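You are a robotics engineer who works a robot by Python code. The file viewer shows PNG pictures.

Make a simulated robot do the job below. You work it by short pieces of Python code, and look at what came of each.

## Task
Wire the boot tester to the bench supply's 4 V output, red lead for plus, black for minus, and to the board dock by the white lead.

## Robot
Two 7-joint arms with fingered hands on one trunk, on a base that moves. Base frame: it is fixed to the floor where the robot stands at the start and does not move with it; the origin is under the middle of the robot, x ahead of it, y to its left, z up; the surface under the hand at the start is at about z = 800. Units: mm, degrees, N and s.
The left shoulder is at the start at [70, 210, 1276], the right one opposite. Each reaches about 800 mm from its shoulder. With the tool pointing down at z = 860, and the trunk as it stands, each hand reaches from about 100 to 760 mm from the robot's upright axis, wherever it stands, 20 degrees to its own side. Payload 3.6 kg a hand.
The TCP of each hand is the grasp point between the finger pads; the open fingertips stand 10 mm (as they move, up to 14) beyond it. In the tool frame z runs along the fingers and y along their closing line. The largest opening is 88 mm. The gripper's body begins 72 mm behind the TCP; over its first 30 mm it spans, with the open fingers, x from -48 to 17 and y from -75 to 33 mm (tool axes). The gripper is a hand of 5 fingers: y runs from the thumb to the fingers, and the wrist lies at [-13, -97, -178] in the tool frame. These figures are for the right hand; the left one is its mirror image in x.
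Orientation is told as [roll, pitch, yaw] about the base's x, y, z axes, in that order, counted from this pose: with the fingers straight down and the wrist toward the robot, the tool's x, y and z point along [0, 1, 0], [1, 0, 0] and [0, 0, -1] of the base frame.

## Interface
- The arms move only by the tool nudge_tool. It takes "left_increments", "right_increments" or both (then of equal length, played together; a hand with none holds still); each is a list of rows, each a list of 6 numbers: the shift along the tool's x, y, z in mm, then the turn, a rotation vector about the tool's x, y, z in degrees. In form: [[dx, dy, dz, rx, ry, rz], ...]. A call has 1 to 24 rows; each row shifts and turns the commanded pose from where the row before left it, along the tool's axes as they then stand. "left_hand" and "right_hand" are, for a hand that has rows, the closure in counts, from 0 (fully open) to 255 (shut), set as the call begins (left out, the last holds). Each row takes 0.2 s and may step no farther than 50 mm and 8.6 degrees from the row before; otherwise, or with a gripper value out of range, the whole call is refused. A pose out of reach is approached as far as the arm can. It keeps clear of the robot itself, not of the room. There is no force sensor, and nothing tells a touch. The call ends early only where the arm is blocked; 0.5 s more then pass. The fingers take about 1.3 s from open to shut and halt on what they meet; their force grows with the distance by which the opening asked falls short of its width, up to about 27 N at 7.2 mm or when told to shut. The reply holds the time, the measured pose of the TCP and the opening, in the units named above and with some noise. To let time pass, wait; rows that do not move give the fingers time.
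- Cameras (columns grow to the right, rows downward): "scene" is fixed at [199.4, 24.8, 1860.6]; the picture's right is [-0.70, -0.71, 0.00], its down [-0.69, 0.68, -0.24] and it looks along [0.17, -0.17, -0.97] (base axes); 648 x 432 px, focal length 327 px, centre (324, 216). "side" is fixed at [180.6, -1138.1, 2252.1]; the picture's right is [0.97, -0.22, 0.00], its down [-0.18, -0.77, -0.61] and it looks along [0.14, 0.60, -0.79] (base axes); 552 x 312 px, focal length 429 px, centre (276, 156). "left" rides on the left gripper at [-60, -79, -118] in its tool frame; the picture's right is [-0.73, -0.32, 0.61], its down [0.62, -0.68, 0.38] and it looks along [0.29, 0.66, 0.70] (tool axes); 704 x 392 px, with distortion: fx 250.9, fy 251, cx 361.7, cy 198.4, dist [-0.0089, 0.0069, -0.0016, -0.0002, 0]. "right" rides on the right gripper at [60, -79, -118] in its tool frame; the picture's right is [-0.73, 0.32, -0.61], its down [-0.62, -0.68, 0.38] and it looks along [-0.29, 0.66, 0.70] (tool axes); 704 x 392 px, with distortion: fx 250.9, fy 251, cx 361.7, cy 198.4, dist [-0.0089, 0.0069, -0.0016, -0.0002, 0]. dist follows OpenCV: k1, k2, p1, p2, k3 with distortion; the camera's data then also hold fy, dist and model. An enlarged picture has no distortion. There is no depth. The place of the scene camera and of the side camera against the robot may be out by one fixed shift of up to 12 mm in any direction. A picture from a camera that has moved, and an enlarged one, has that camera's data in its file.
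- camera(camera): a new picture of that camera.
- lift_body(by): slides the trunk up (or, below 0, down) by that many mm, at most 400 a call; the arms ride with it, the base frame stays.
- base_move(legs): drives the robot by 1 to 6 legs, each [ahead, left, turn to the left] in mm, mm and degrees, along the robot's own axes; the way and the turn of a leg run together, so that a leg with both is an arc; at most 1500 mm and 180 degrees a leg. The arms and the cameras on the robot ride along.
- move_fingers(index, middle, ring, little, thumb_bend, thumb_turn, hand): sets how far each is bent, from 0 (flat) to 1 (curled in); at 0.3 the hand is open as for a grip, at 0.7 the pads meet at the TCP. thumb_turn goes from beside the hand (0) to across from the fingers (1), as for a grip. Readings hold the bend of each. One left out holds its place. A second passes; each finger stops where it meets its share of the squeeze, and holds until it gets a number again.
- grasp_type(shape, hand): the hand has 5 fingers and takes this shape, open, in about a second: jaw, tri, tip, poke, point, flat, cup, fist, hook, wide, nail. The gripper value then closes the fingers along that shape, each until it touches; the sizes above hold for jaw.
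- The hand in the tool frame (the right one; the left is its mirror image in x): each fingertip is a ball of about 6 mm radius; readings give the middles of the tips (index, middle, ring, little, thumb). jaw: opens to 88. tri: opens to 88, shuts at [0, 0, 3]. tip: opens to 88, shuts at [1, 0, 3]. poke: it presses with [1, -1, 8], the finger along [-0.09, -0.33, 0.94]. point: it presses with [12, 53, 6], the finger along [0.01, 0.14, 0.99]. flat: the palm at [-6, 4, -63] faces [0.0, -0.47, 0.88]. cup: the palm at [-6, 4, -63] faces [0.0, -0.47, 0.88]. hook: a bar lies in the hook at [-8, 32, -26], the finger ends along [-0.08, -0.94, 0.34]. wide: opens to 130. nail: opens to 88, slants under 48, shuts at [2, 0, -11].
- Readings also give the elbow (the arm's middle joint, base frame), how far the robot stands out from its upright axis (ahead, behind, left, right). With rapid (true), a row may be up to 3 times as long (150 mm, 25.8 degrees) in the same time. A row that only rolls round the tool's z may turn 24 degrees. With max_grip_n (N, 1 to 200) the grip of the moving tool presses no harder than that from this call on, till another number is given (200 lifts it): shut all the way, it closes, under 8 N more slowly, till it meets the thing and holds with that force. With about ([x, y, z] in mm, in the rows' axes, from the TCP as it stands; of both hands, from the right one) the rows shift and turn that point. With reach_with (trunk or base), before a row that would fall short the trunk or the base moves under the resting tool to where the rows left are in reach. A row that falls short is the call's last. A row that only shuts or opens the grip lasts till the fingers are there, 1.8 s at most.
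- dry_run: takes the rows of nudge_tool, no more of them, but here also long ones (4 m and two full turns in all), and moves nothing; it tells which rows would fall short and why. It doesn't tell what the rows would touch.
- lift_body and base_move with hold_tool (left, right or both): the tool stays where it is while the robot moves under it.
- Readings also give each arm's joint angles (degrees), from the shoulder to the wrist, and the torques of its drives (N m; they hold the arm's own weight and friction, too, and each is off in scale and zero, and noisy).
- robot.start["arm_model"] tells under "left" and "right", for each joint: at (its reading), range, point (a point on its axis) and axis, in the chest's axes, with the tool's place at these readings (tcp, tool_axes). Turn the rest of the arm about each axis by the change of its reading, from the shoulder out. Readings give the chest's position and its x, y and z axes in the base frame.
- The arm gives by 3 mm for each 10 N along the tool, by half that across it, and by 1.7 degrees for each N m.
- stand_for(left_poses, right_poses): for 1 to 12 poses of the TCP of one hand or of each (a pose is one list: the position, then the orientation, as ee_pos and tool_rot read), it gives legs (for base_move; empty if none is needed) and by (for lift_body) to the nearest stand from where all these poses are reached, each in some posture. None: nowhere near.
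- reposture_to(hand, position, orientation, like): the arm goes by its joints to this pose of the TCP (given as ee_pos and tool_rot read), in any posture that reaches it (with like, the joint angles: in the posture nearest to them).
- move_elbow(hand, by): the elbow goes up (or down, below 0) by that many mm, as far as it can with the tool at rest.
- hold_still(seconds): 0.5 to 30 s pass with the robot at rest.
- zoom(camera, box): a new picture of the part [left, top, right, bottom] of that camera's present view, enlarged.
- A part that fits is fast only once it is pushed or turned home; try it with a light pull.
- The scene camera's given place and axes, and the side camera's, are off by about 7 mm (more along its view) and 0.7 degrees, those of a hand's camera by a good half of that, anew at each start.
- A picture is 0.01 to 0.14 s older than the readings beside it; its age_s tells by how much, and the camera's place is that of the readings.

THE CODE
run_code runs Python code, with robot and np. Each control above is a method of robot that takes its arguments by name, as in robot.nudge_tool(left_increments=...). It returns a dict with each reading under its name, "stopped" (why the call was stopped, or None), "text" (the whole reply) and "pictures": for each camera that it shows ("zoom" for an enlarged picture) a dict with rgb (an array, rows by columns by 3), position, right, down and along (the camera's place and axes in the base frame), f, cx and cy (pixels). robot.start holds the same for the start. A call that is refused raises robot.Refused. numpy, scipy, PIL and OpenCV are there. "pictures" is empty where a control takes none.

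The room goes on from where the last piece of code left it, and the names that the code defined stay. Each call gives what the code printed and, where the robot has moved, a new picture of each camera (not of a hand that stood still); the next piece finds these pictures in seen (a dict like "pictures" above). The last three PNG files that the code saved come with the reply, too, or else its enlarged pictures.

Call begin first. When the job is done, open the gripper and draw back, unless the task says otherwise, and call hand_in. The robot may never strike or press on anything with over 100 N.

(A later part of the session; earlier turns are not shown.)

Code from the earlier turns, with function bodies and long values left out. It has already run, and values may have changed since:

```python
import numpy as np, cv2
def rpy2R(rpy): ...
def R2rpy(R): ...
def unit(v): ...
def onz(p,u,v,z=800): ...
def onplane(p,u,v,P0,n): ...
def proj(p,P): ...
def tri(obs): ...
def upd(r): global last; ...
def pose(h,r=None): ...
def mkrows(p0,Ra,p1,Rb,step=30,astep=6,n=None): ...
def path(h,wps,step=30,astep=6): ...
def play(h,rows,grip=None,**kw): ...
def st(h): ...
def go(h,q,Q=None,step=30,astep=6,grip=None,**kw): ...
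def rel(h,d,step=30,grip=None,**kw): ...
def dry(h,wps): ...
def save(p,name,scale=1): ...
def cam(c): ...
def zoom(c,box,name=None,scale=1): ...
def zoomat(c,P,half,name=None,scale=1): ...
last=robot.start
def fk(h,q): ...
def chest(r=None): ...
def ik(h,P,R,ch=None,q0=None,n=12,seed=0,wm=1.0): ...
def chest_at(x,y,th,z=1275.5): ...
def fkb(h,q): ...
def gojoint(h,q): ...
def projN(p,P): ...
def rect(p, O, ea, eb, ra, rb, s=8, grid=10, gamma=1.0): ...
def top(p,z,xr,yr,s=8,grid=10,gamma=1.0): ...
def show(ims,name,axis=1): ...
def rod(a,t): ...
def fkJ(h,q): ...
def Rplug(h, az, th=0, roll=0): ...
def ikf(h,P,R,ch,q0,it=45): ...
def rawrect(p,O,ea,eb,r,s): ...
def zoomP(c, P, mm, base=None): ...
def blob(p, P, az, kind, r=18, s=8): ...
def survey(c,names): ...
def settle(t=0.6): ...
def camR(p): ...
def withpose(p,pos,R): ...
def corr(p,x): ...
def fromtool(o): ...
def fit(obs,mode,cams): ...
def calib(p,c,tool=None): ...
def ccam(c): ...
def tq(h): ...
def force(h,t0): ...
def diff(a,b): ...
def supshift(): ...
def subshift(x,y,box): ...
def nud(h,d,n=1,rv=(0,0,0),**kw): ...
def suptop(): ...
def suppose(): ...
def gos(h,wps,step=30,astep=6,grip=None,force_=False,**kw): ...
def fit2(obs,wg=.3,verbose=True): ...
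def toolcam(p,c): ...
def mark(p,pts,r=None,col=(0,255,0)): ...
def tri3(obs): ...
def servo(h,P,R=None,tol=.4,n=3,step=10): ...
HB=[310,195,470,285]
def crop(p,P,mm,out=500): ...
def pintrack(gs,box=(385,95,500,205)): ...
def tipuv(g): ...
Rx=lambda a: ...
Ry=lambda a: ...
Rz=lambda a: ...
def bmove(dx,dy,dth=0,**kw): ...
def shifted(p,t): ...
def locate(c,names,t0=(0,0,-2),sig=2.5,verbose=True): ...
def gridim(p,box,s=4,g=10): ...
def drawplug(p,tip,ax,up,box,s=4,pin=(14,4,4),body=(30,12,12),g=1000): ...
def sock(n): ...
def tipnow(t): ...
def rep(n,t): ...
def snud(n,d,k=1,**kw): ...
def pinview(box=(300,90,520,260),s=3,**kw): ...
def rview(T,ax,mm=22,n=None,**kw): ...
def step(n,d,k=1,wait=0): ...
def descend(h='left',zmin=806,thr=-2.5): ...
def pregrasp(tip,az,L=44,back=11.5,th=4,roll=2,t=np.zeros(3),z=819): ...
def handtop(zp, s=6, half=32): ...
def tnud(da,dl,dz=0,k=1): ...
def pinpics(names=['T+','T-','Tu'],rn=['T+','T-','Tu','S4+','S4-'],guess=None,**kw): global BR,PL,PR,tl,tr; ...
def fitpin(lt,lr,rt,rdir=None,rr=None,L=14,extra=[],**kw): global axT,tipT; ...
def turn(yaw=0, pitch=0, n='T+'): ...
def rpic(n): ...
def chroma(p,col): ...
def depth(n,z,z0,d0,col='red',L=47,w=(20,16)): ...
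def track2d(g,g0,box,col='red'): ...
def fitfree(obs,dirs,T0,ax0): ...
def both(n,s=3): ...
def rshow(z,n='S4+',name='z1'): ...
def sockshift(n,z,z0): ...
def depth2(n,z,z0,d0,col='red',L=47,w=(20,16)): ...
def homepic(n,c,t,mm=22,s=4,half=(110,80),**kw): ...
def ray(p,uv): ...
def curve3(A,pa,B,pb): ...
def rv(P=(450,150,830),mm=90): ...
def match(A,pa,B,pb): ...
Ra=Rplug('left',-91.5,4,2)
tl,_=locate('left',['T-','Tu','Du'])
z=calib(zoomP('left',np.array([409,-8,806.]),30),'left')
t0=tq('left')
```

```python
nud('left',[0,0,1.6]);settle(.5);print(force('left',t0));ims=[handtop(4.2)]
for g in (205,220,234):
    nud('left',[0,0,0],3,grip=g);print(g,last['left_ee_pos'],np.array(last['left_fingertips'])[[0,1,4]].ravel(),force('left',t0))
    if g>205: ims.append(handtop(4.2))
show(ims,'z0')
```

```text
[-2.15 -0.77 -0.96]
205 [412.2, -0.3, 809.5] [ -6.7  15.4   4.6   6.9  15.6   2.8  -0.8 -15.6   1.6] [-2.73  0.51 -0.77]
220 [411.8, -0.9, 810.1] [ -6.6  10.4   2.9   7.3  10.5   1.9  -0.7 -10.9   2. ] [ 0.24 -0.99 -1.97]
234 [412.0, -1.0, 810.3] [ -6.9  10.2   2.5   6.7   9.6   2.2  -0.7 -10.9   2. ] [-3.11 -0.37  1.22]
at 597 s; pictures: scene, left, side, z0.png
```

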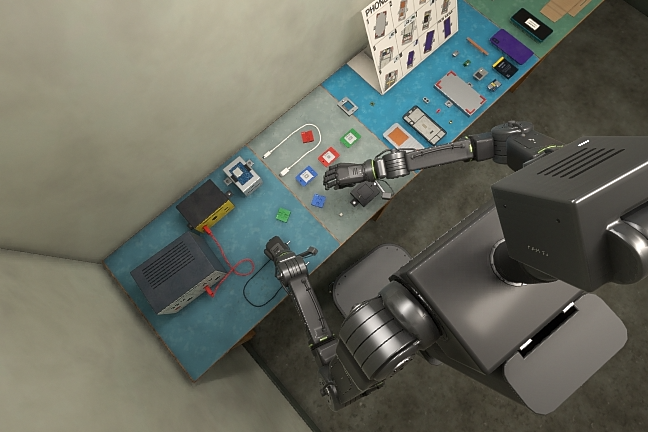

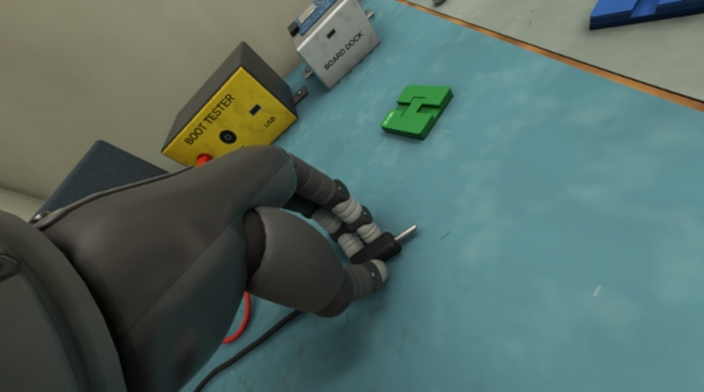

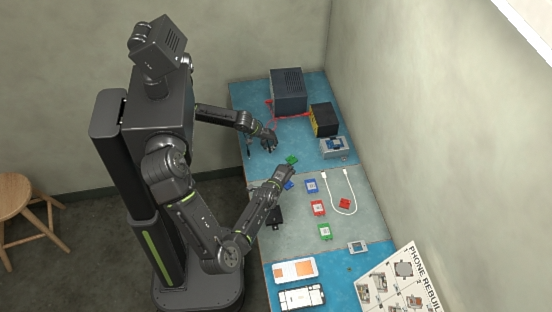

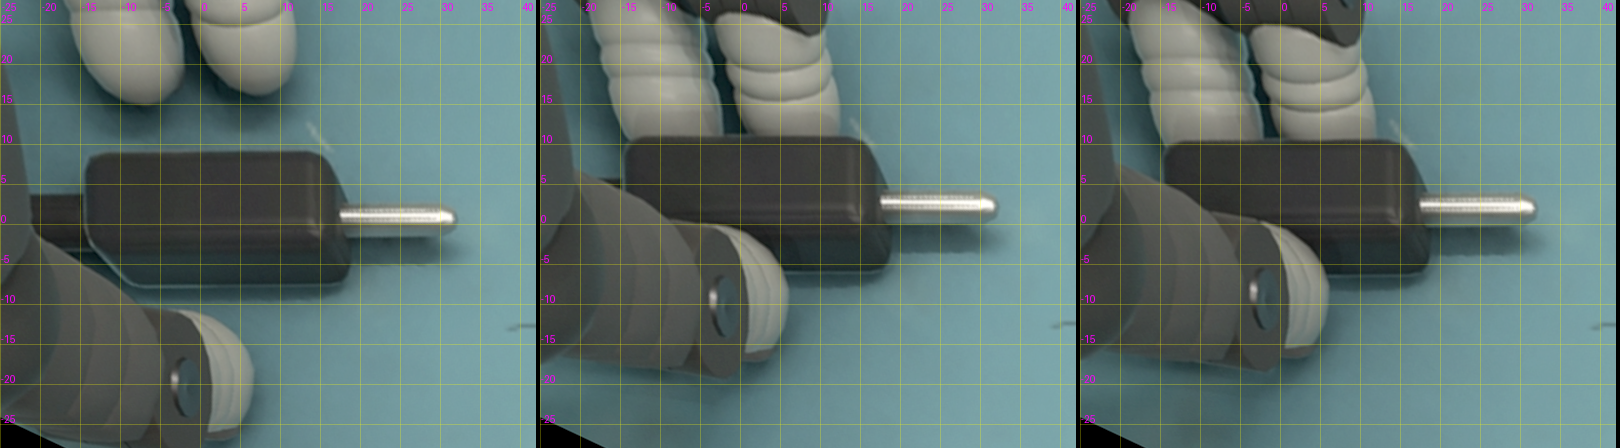

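```python
nud('left',[0,0,10],4);nud('left',[0,0,35],4);settle(.5)
def gv(): return zoom('left',HB)['rgb'][60:360,150:560]
def sv(): return cv2.resize(zoom('scene',[190,215,340,315])['rgb'],(450,300))
ims=[gv()];ss=[sv()]
for P,az in (([405,50,862],-65),([398,105,865],-40)):
    gos('left',[(P,Rplug('left',az,4,4))],step=10,astep=4);ims.append(gv());ss.append(sv())
show([np.hstack(ims),np.hstack(ss)[:,:1350]],'z0',0)
```

```text
left pos [406.6, 48.9, 861.9] rot [-3.8, -3.9, 24.9] gap 9.5 q [-25.0, 12.3, 3.0, 116.8, -11.4, -57.5, 43.8] elb [6.7, 75.4, 1051.9] t 603.2
left pos [395.9, 104.8, 865.1] rot [-4.0, -3.8, 50.0] gap 9.4 q [-23.3, 11.5, 6.1, 115.8, -21.1, -69.2, 64.5] elb [16.9, 71.1, 1048.4] t 605.3
at 605 s; pictures: scene, left, side, z0.png
```

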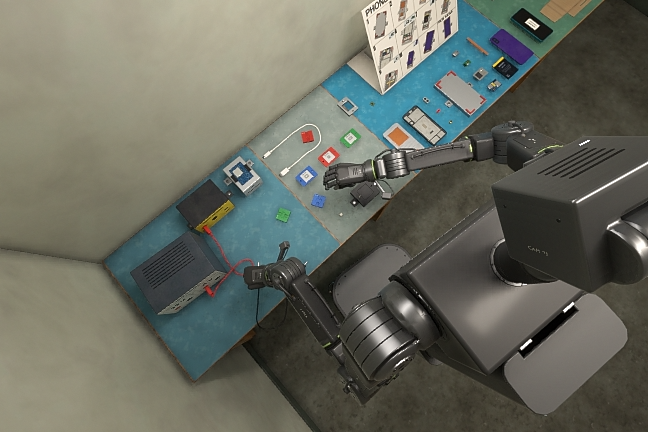

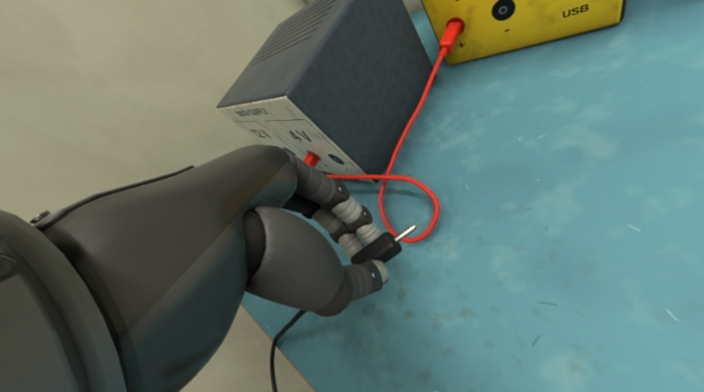

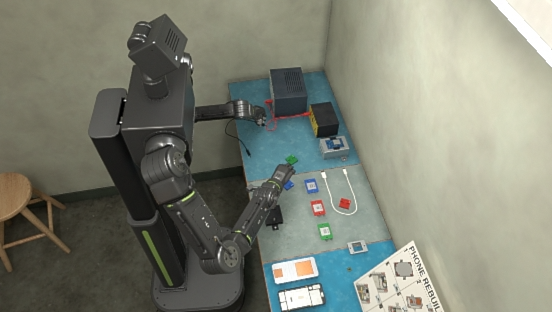

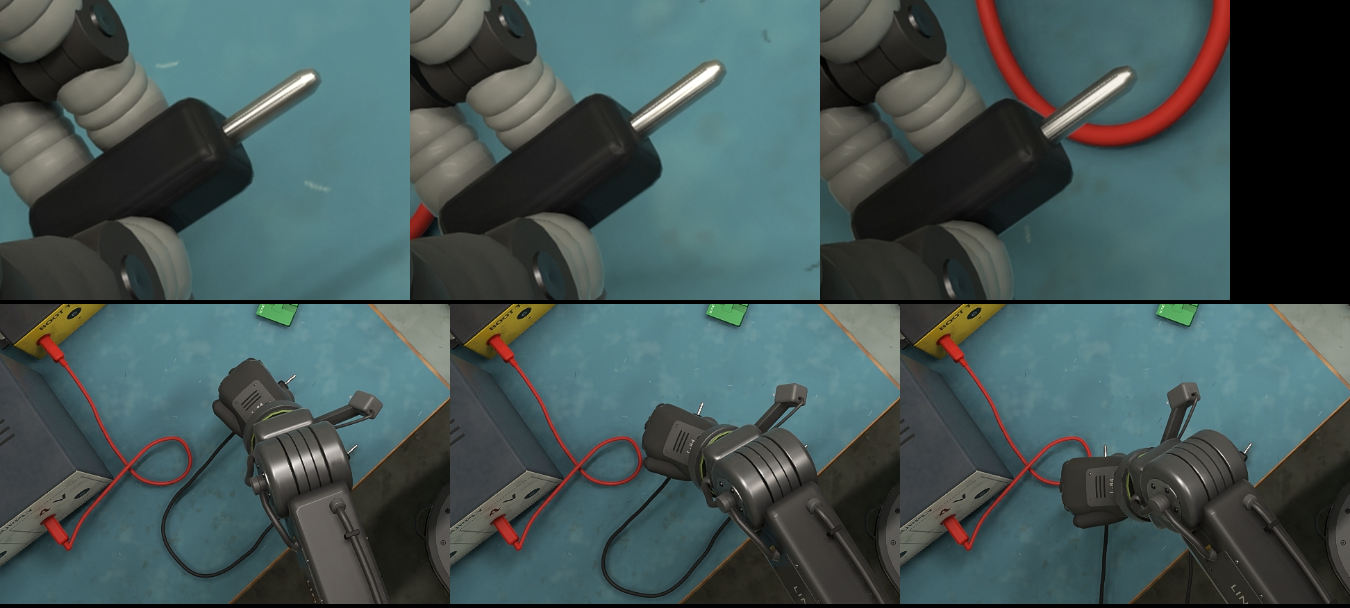

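```python
def bv(): return cv2.resize(zoom('right',[0,0,300,220])['rgb'],(560,310))
def sv2(): return cv2.resize(zoom('side',[200,95,300,175])['rgb'],(450,310))
ims=[bv()];ss=[sv2()]
for P,az in (([398,150,862],-28),):
    gos('left',[(P,Rplug('left',az,4,5))],step=8,astep=3);ims.append(bv());ss.append(sv2())
show([np.hstack(ims),np.hstack(ss)],'z0',0)
```

```text
left pos [399.0, 151.2, 864.3] rot [-4.3, -5.1, 62.0] gap 8.8 q [-20.2, 10.4, 11.2, 111.6, -23.7, -72.0, 70.1] elb [29.6, 65.4, 1042.9] t 607.4
at 607 s; pictures: scene, left, side, z0.png
```

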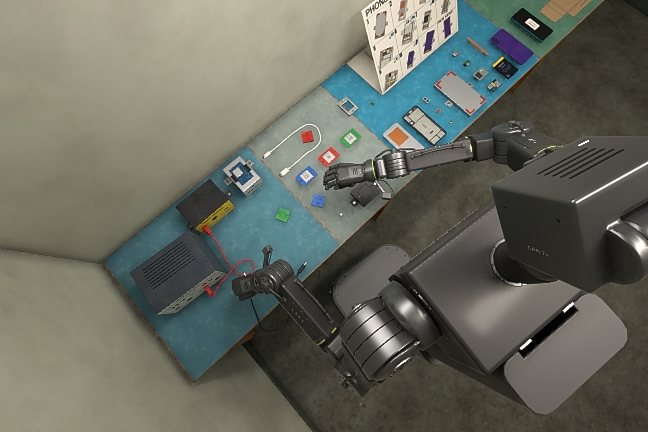

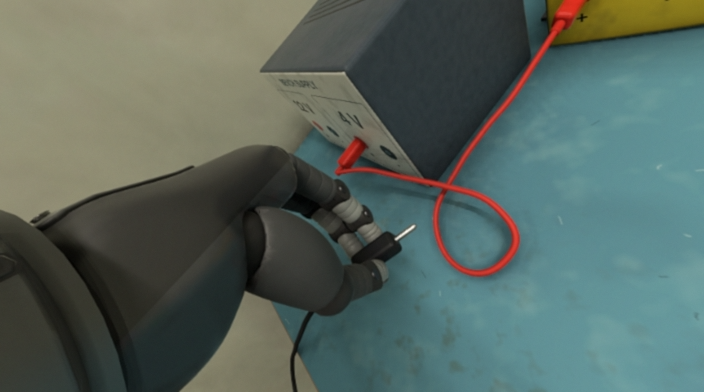

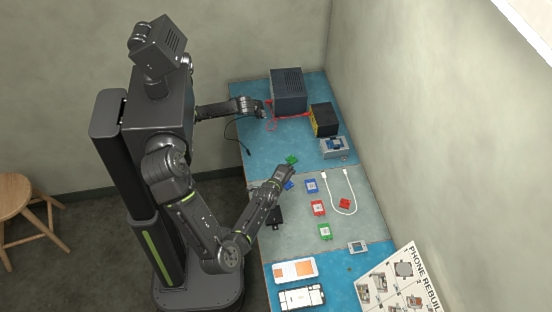

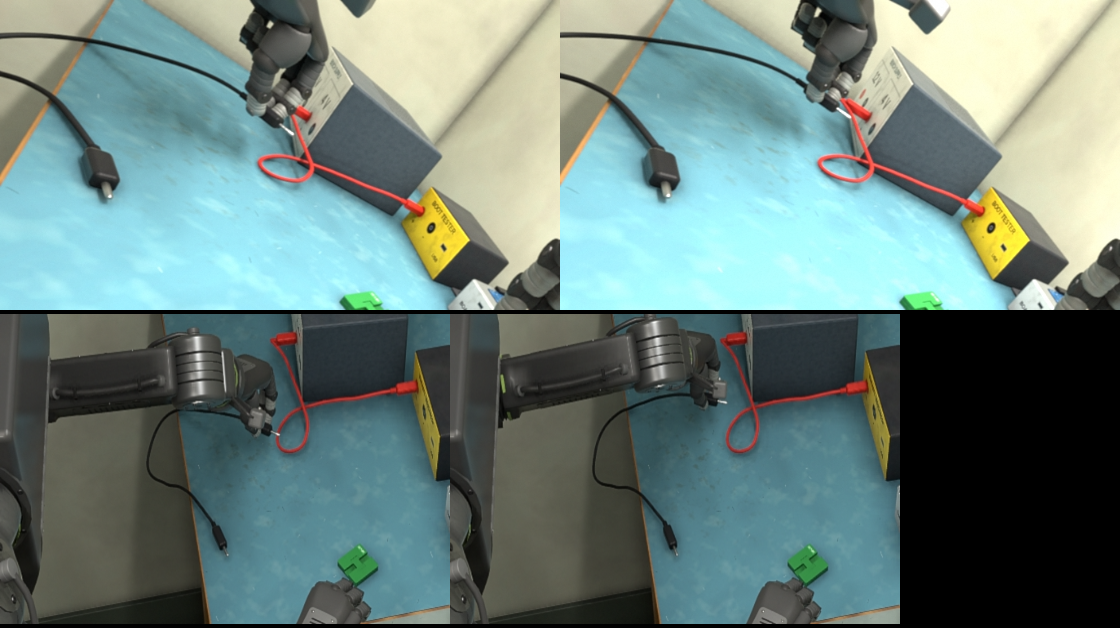

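```python
gos('left',[([400,190,858],Rplug('left',-15,4.5,7)),([396,218,848],Rplug('left',-5.8,4.5,8))],step=8,astep=3)
i1=bv();s1=sv2()
gos('right',[([400,-100,950],[0,-32,56]),([385,-10,945],[0.1,-32,58])],step=25,astep=4);settle(.6)
tipT=np.array([-32.2,0,4.5]);axT=unit([-1,0,.07])
pinpics(['S4-','S12+','S12-'],['S4-','S12+','S12-'])
show([i1,s1],'z1')
```

```text
left pos [395.2, 216.4, 846.7] rot [-4.0, -8.2, 84.4] gap 8.6 q [-11.8, 7.4, 19.0, 99.6, -32.8, -77.0, 81.4] elb [72.8, 48.5, 1033.0] t 609.9
right pos [382.4, -10.6, 947.0] rot [0.0, -31.7, 58.1] gap 18.2 q [23.4, 3.1, -73.7, 90.0, 6.9, -26.0, 17.6] elb [169.6, -427.8, 1056.5] t 612.5
left offset [ 0.46  1.89 -1.95] used ['S4-', 'S12+', 'S12-'] res [-0.01 -0.    0.    0.02  0.01 -0.02] sd [0.12 0.29 0.22]
right offset [0.6  0.33 0.55] used ['S4-', 'S12-'] res [-0.06  0.03  0.07 -0.03] sd [0.66 1.03 0.49]
model tip/root px L [467.94 135.25] [379.16 196.1 ] R [400.81 220.64] [345.75 193.51]
at 613 s; pictures: scene, right, left, side, z0.png, z1.png
```

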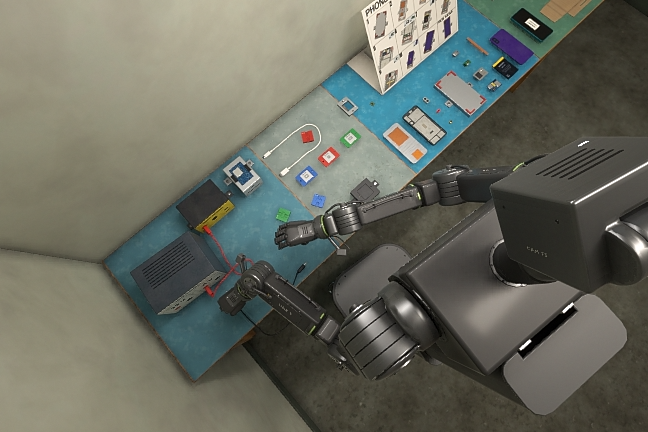

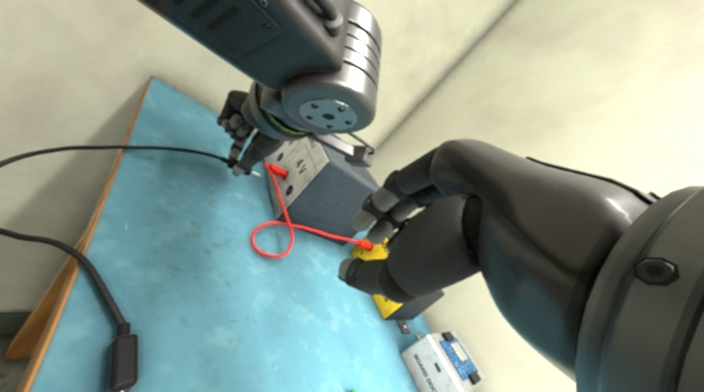

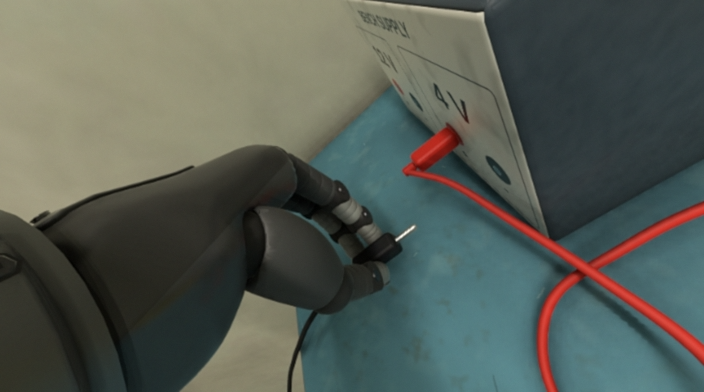

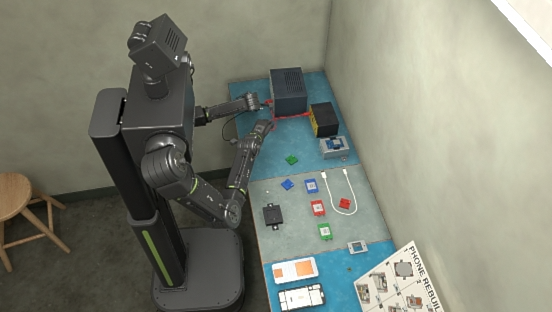

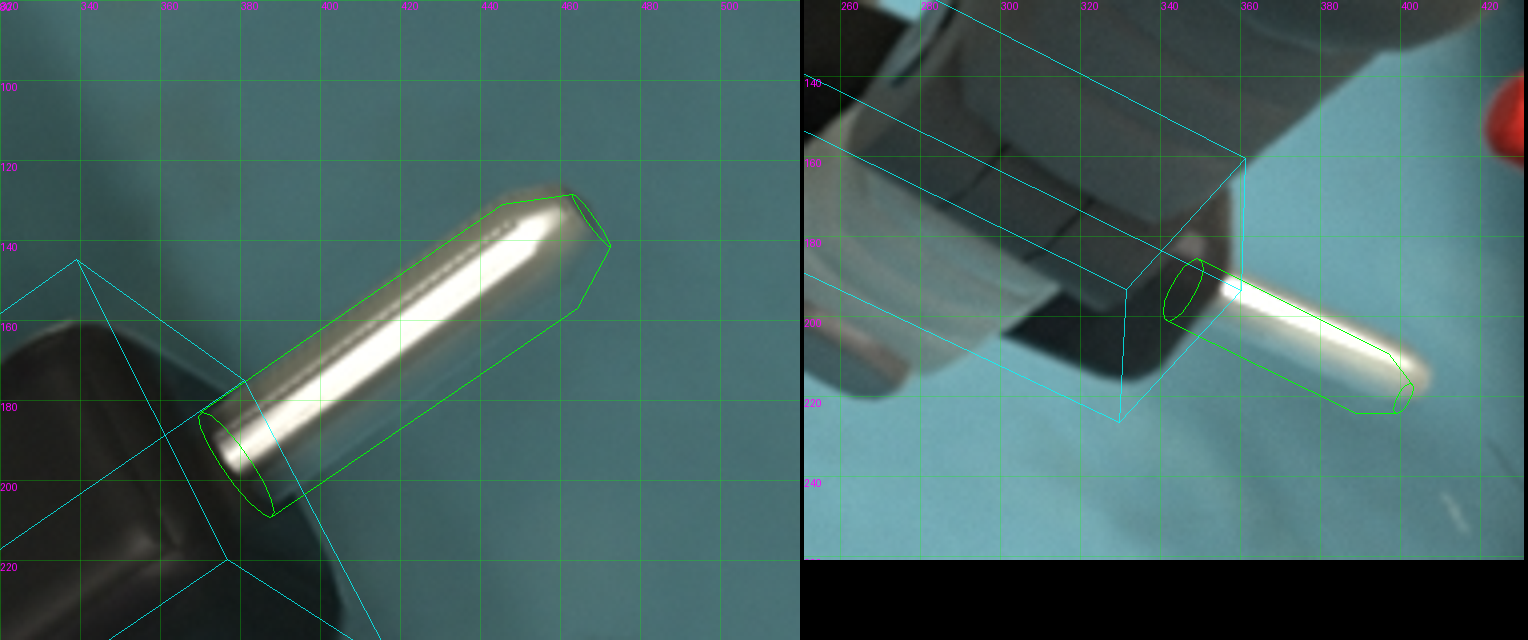

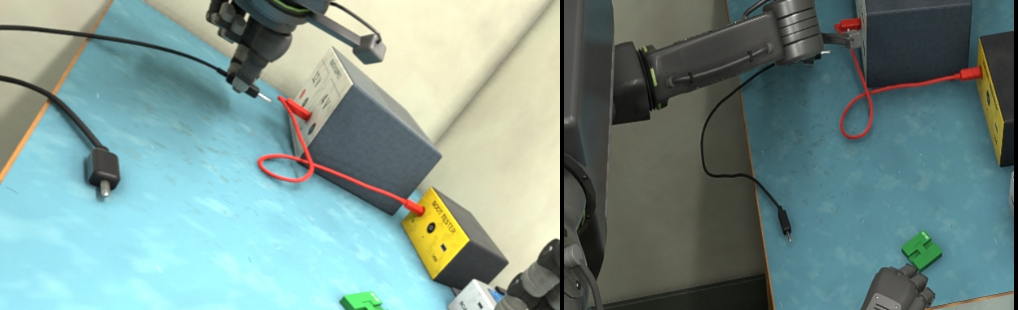

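```python
fitpin(np.array([464.7,130.7]),np.array([378.5,195.]),np.array([406.3,218.]),rr=np.array([351.5,191.7]))
d=rep('S4-',tl)
```

```text
tipT [-32.64  -0.26   2.8 ] axT [-99.74   3.46   6.32] res [ 0.72 -0.13 -0.45  0.22  0.04 -0.61 -0.34  0.04]
tip vs S4- : along -48.72 left 0.12 up 0.27 | axis yaw 2.1 pitch 0.7
at 613 s; pictures: z0.png
```

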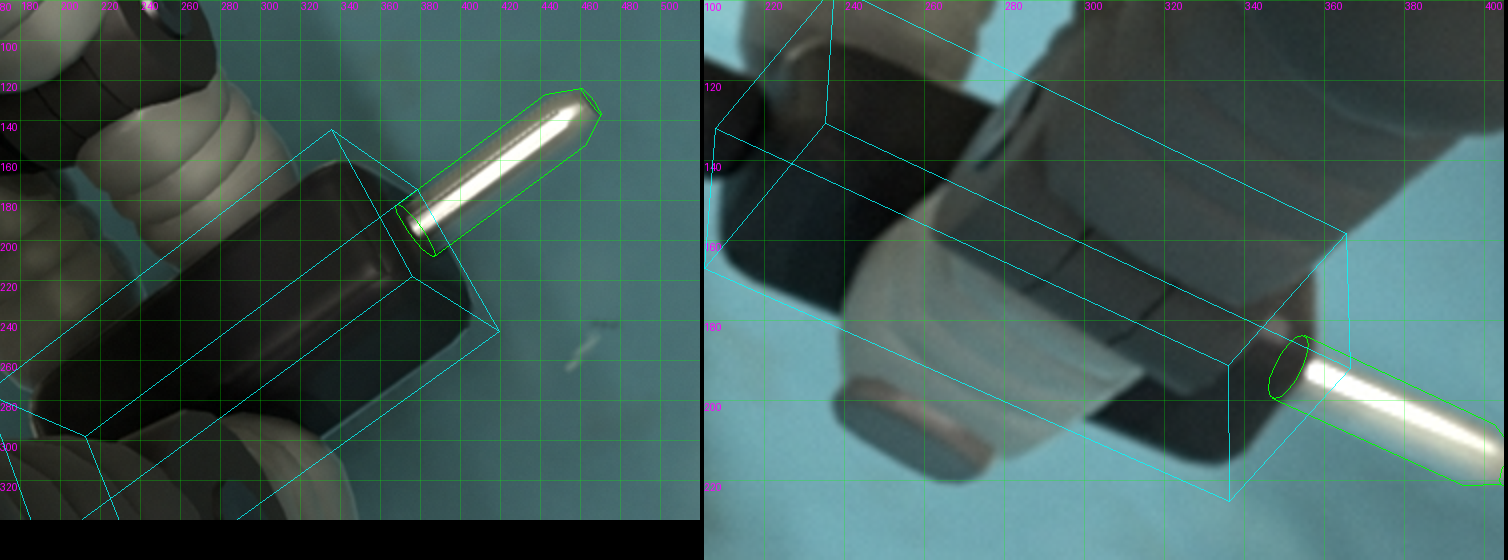

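```python
turn(-2.1,0,'S4-');settle(.6)
tl,_=locate('left',['S4-','S12+','S12-']);d=rep('S4-',tl)
i0,g0=pinview()
snud('S4-',[-d[0]-9,-d[1],-d[2]],7);settle(.8)
rep('S4-',tl)
zl,zr=both('S4-');show([i0],'z1')
```

```text
left offset [ 0.44  0.71 -2.69] used ['S4-', 'S12+', 'S12-'] res [-0.03  0.02  0.01 -0.05  0.03  0.03] sd [0.12 0.29 0.22]
tip vs S4- : along -48.78 left -0.99 up 0.30 | axis yaw -0.0 pitch 0.9
tip vs S4- : along -9.09 left 1.13 up 1.00 | axis yaw -0.0 pitch 0.9
socket px L [532.9  97.3] R [411.22 223.77] tip L [465.54 130.55] R [382.98 203.44]
at 618 s; pictures: scene, left, side, z0.png, z1.png
```

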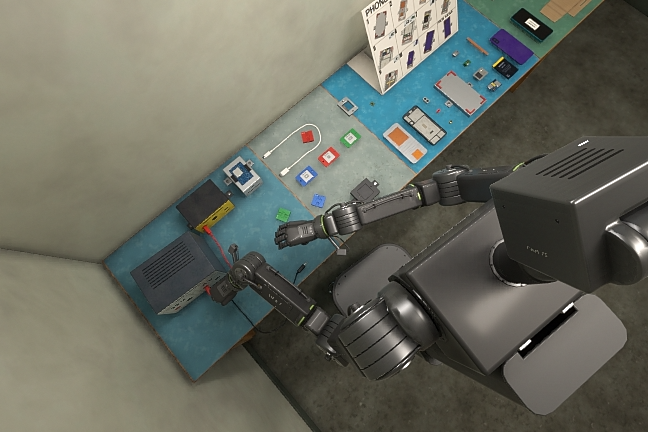

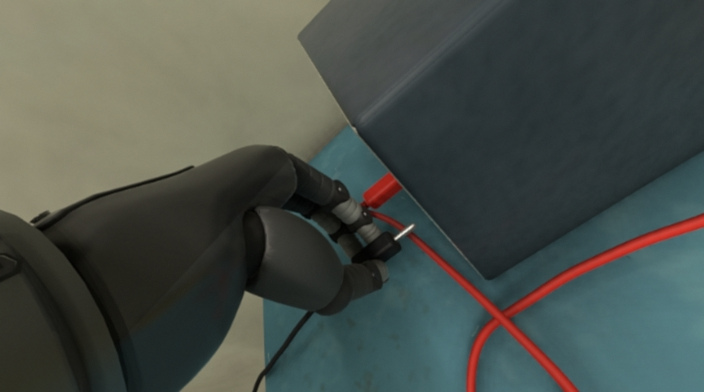

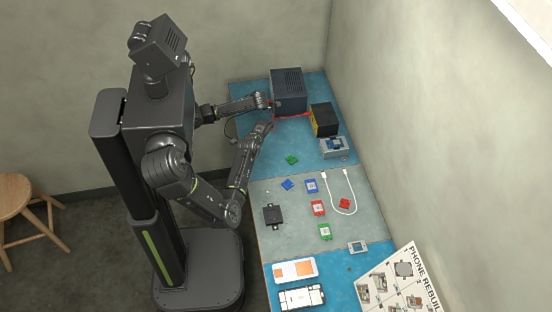

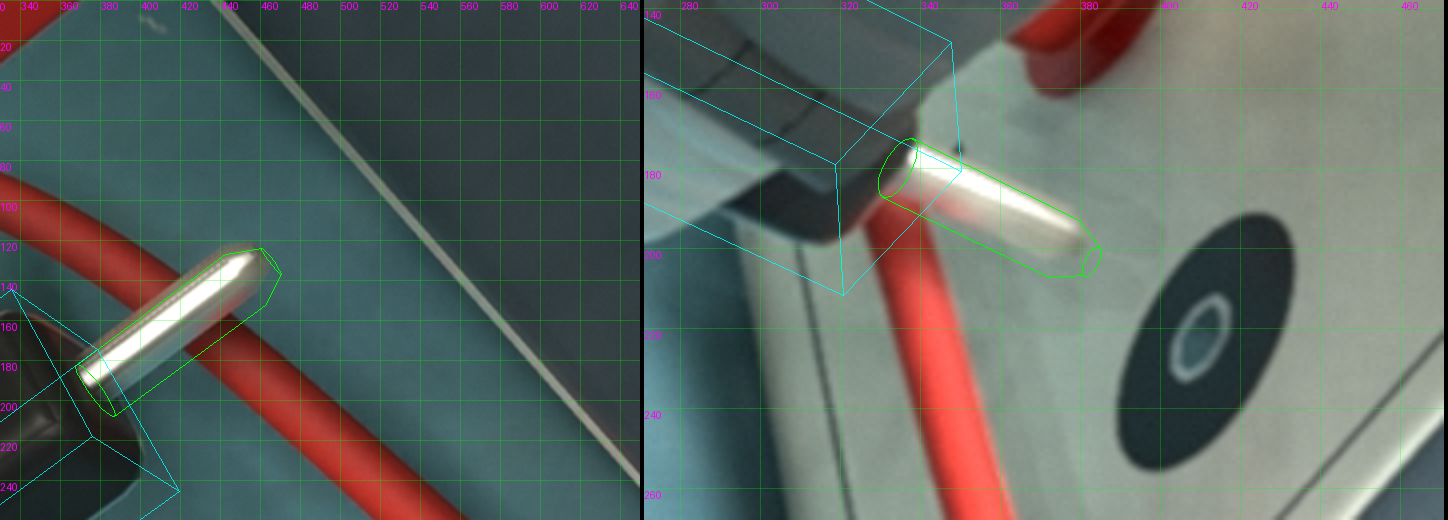

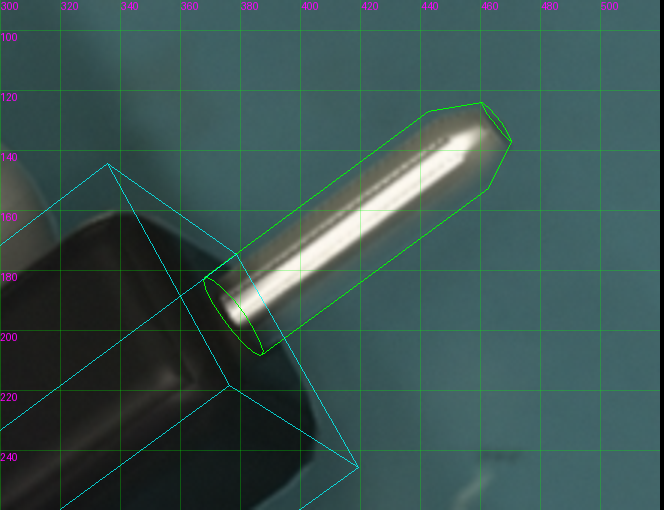

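```python
snud('S4-',[4.5,-1.5,-1.2],3);settle(.8)
rep('S4-',tl)
zl,zr=both('S4-');rshow(zr,'S4-')
```

```text
tip vs S4- : along -4.33 left -0.19 up -1.70 | axis yaw -0.0 pitch 0.9
socket px L [487.03 102.7 ] R [411.22 223.77] tip L [465.54 130.55] R [393.06 221.86]
at 620 s; pictures: scene, left, side, z0.png, z1.png
```

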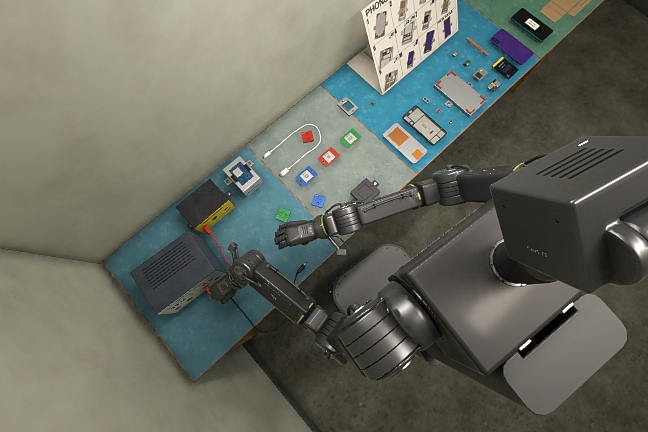

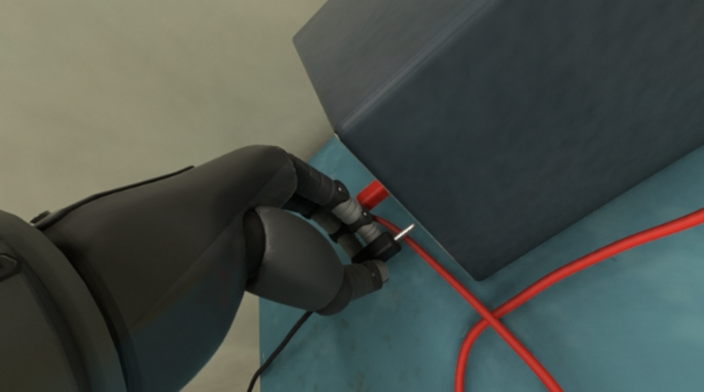

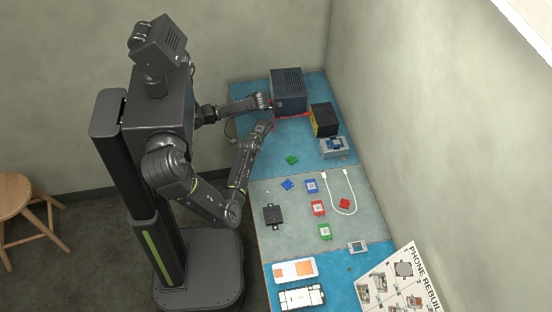

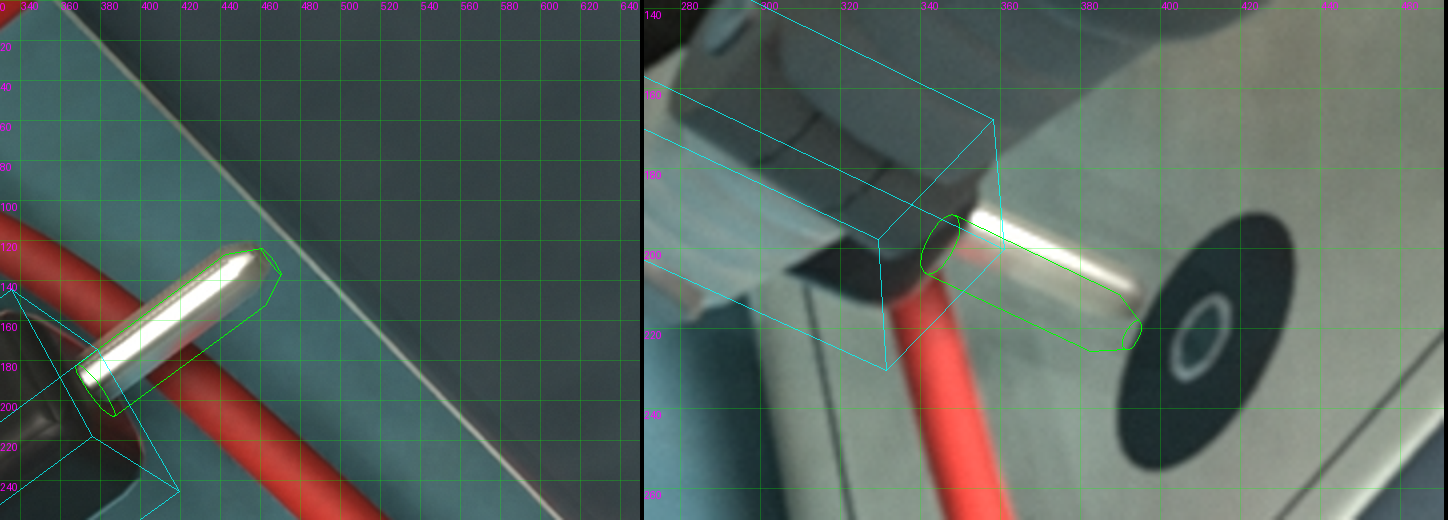

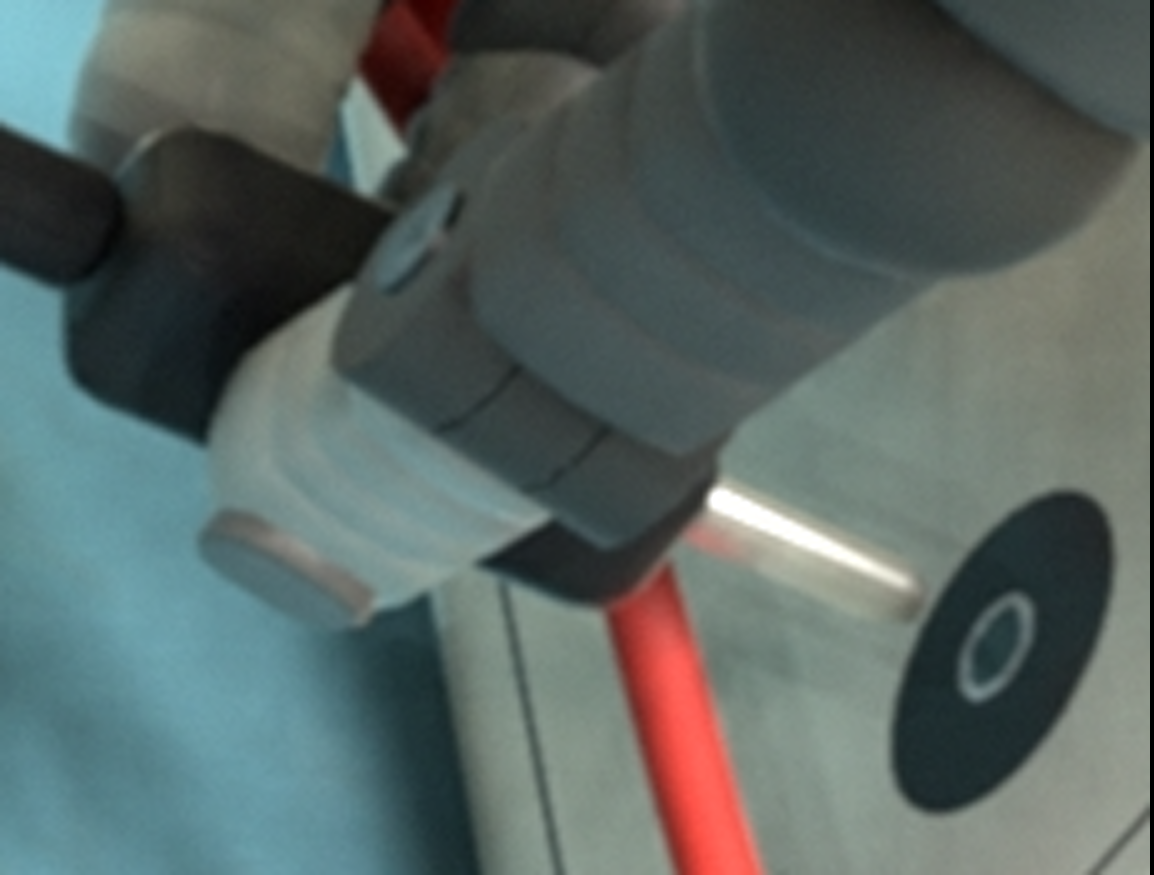

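```python
def depthg(n,z,z0,d0,L=44,w=(16,14),ref=(0,-16,22)):
    S,a=sock(n);u,v=proj(z0,S+a*(d0-L)).astype(int);e=proj(z0,S+a*(d0-L+1))-proj(z0,S+a*(d0-L))
    s=subshift(z,z0,(u-w[0],v-w[1],u+w[0],v+w[1]))
    return np.round([d0+s[:2]@e/(e@e),(s[0]*e[1]-s[1]*e[0])/(e@e),s[2]],2)
t0=tq('left');z0=rpic('S4-');d0=-4.3
for dd in (2.2,1.8,1.5,1.3,1.0):
    f=step('S4-',[dd,0,0],1,.5);z=rpic('S4-');D=depthg('S4-',z,z0,d0);print('  depth',D)
    if f>2.5: break
rshow(z,'S4-')
```

```text
[441.7 212.4 844.6] F [ 1.05  0.93 -0.97] tips [-6.7 10.6  2.8  8.   9.7  2.9 -0.9 -9.6  1.9]
  depth [-1.67 -0.23  0.98]
[443.  212.4 844.7] F [-0.08 -0.22  0.59] tips [-6.7 10.6  2.8  8.   9.7  2.9 -0.9 -9.6  1.9]
  depth [-0.84 -0.41  0.97]
[444.  211.5 844.2] F [-0.23  0.12  0.21] tips [-6.7 10.6  2.8  8.   9.7  2.9 -0.9 -9.6  1.9]
  depth [ 0.81 -0.32  0.98]
[445.6 212.8 845.8] F [-0.11 -0.65  0.09] tips [-6.7 10.6  2.8  8.   9.7  2.9 -0.9 -9.6  1.9]
  depth [ 1.69 -0.12  0.98]
[447.4 212.8 844.8] F [ 1.07 -0.9  -0.38] tips [ -6.8  10.6   3.2   7.    9.5   3.2   0.6 -10.2   3.1]
  depth [ 3.32 -1.47  0.91]
at 625 s; pictures: scene, left, side, z1.png
```

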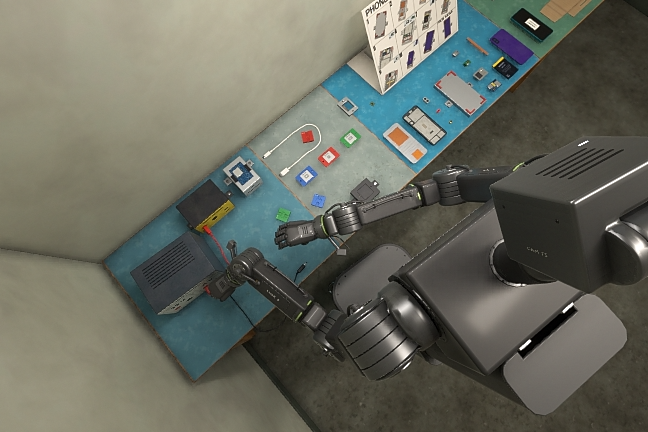

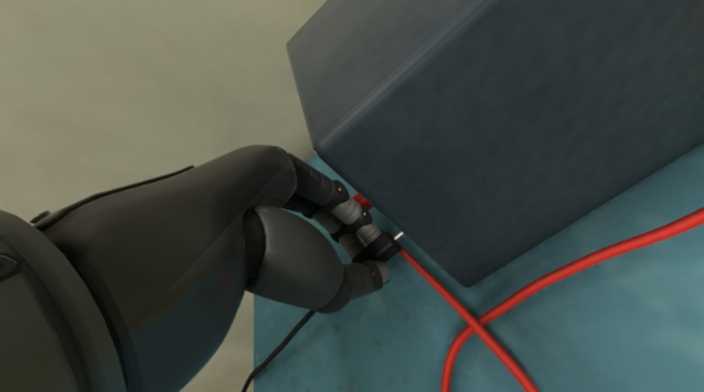

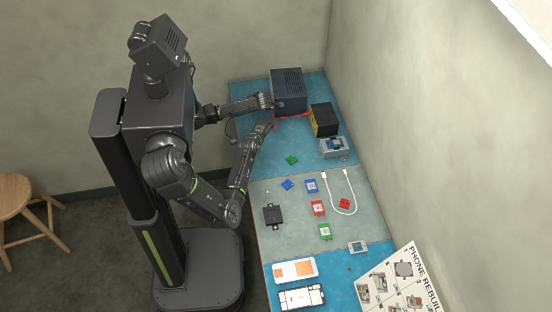

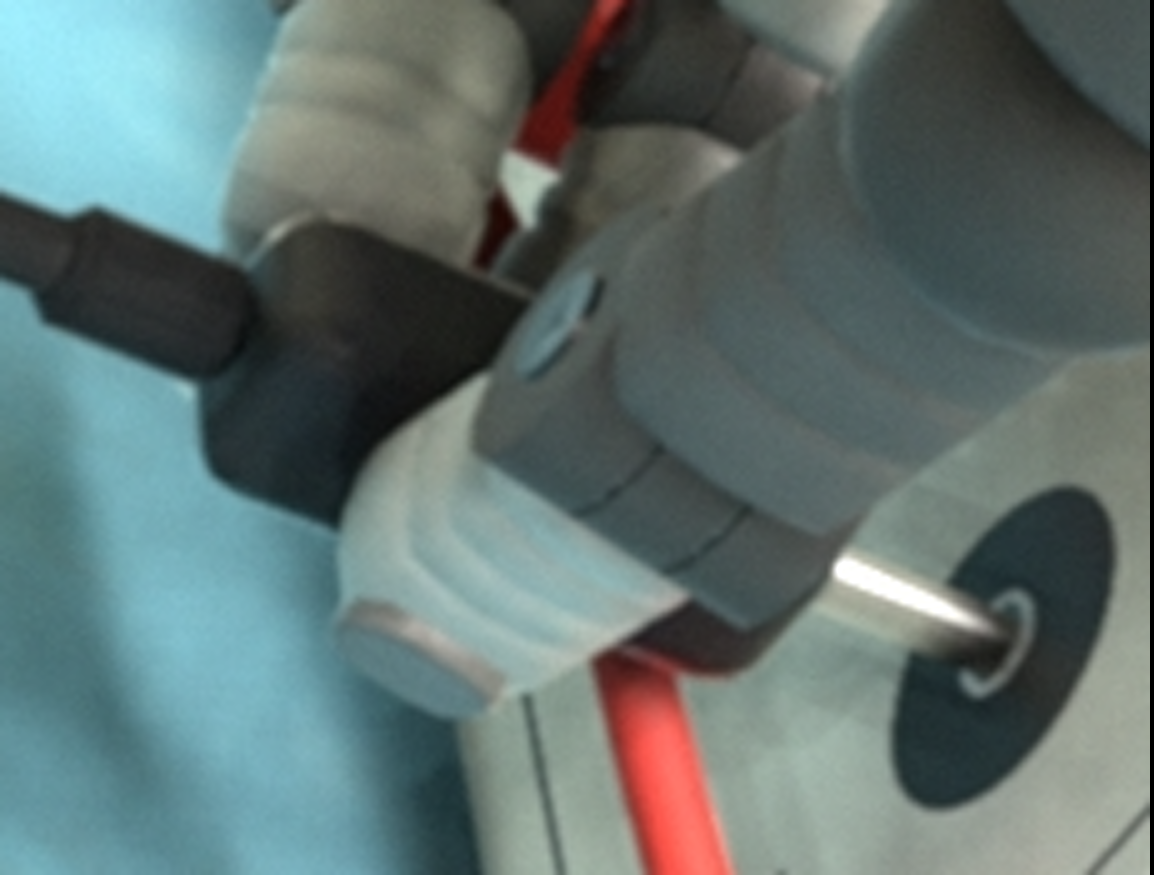

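```python
f=step('S4-',[.8,0,0],1,.5)
snud('S4-',[.3,0,0],2,grip=255,max_grip_n=14)
z=rpic('S4-');print('squeezed',force('left',t0),depthg('S4-',z,z0,d0),np.array(last['left_fingertips'])[[0,1,4]].ravel())
for i in range(5):
    f=step('S4-',[2,-.25,0],1);z=rpic('S4-');print('  depth',depthg('S4-',z,z0,d0))
    if f>14: break
rshow(z,'S4-')
```

```text
[447.3 212.5 843.4] F [ 0.63  0.21 -0.18] tips [ -7.   10.1   4.1   7.    9.5   3.2  -0.9 -10.5   1.8]
squeezed [ 2.31  0.72 -1.31] [ 3.9  -0.91  0.94] [ -6.4   9.7   2.3   6.7   8.9   3.4   0.1 -10.1   1.8]
[449.8 212.6 843.8] F [ 4.95 -0.8  -1.97] tips [ -6.1   9.    2.8   6.7   8.9   3.4   0.1 -10.1   1.8]
  depth [ 4.97 -1.07  0.93]
[451.3 211.7 843.9] F [ 6.76 -0.88 -1.74] tips [ -6.1   9.    2.8   6.7   8.9   3.4   0.1 -10.1   1.8]
  depth [ 5.55 -1.29  0.9 ]
[452.6 211.9 844.9] F [ 7.62  0.47 -2.59] tips [ -6.1   9.    2.8   6.7   8.9   3.4   1.4 -10.4   2.3]
  depth [ 7.95 -1.11  0.91]
[453.9 211.7 845.4] F [ 8.84 -1.31 -1.98] tips [ -6.1   9.    2.8   6.7   8.9   3.4   1.4 -10.4   2.3]
  depth [9.1  0.05 0.91]
[455.2 210.7 845.3] F [ 8.79 -3.23  0.24] tips [ -6.1   9.    2.8   6.7   8.9   3.4   1.4 -10.4   2.3]
  depth [12.38 -0.7   0.85]
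at 631 s; pictures: scene, left, side, z1.png
```

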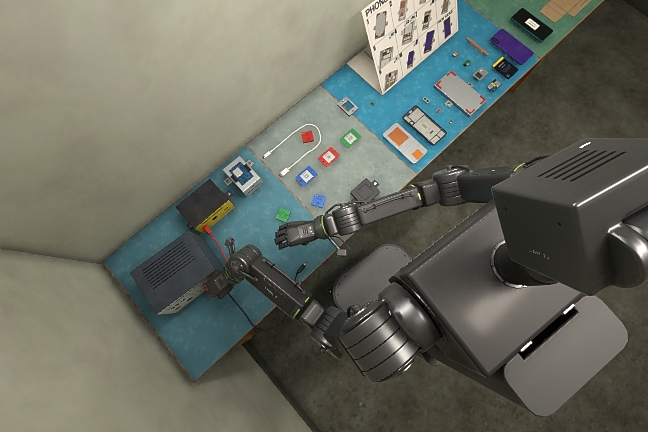

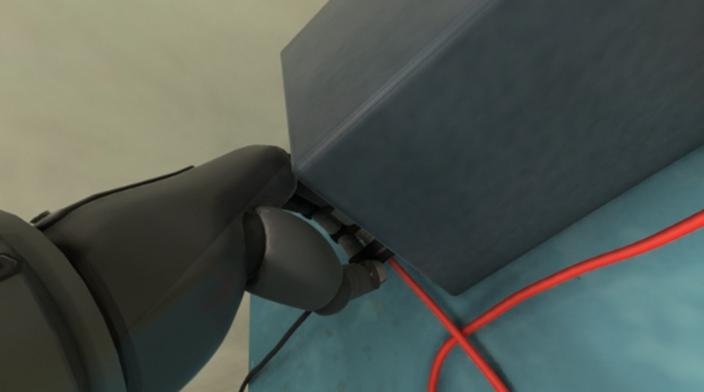

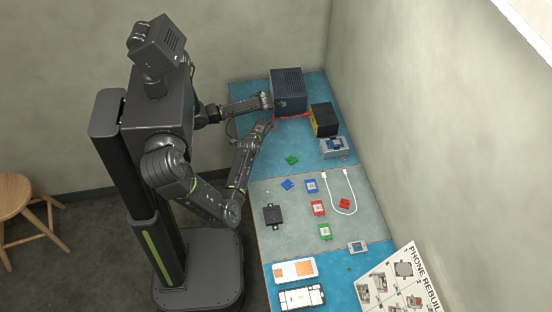

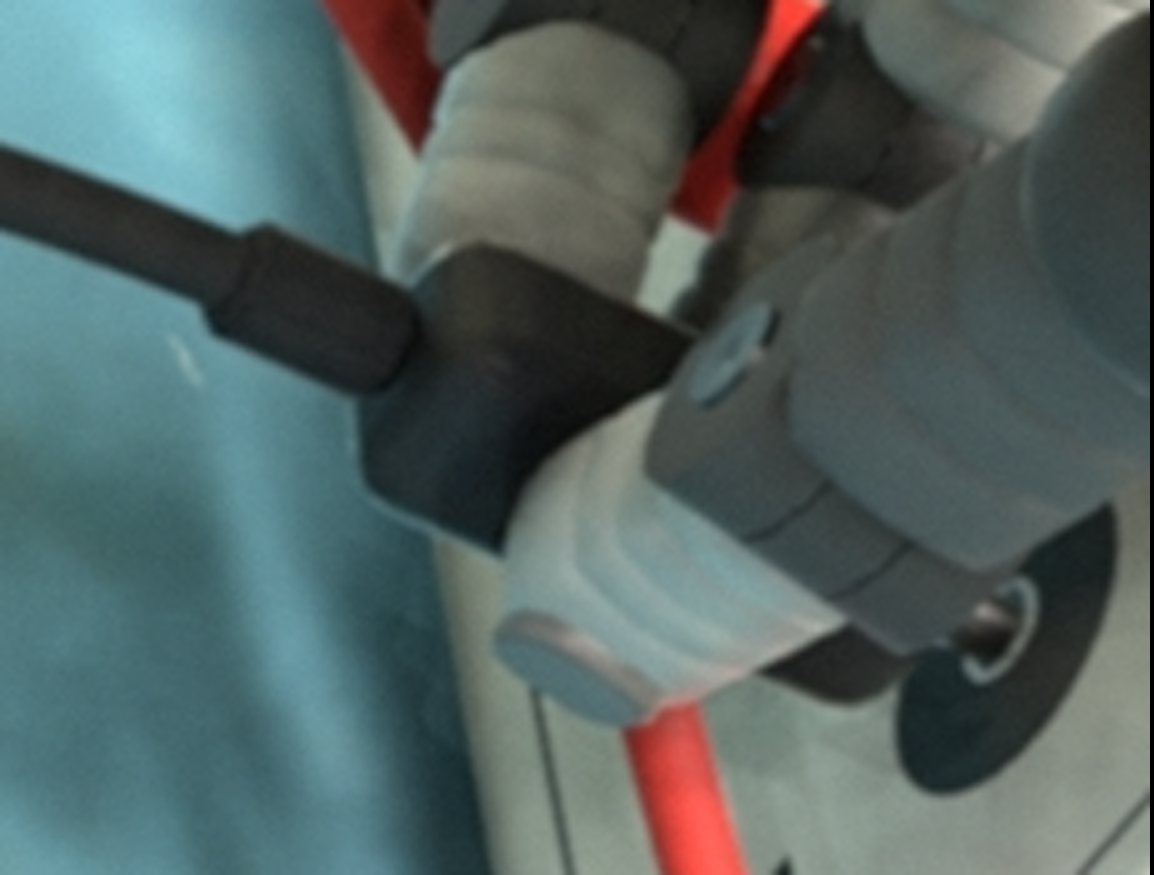

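```python
for i in range(7):
    f=step('S4-',[2,-.1,0],1);z=rpic('S4-');print('  depth',depthg('S4-',z,z0,d0))
    if f>18: break
rshow(z,'S4-')
```

```text
[455.7 211.2 845.1] F [14.15 -2.02 -2.71] tips [ -6.9   9.4   3.2   6.7   8.9   3.4   1.4 -10.4   2.3]
  depth [12.73 -0.8   0.89]
[458.  211.1 845.7] F [13.39 -1.29 -4.19] tips [-6.9  9.4  3.2  6.7  8.9  3.4  0.1 -9.6  1.8]
  depth [16.09 -0.49  0.88]
[459.3 210.6 845.8] F [13.58 -2.9  -2.64] tips [ -6.9   9.4   3.2   6.7   8.9   3.4   1.  -10.1   2. ]
  depth [17.14 -0.5   0.87]
[460.3 212.  846.7] F [17.75 -2.47 -4.03] tips [ -6.9   9.4   3.2   6.7   8.9   3.4   1.  -10.1   2. ]
  depth [16.23  0.1   0.82]
[461.5 211.  846.3] F [19.96 -2.24 -5.53] tips [ -6.9   9.4   3.2   8.2   9.6   3.4   1.  -10.1   2. ]
  depth [16.14  0.79  0.8 ]
at 633 s; pictures: scene, left, side, z1.png
```

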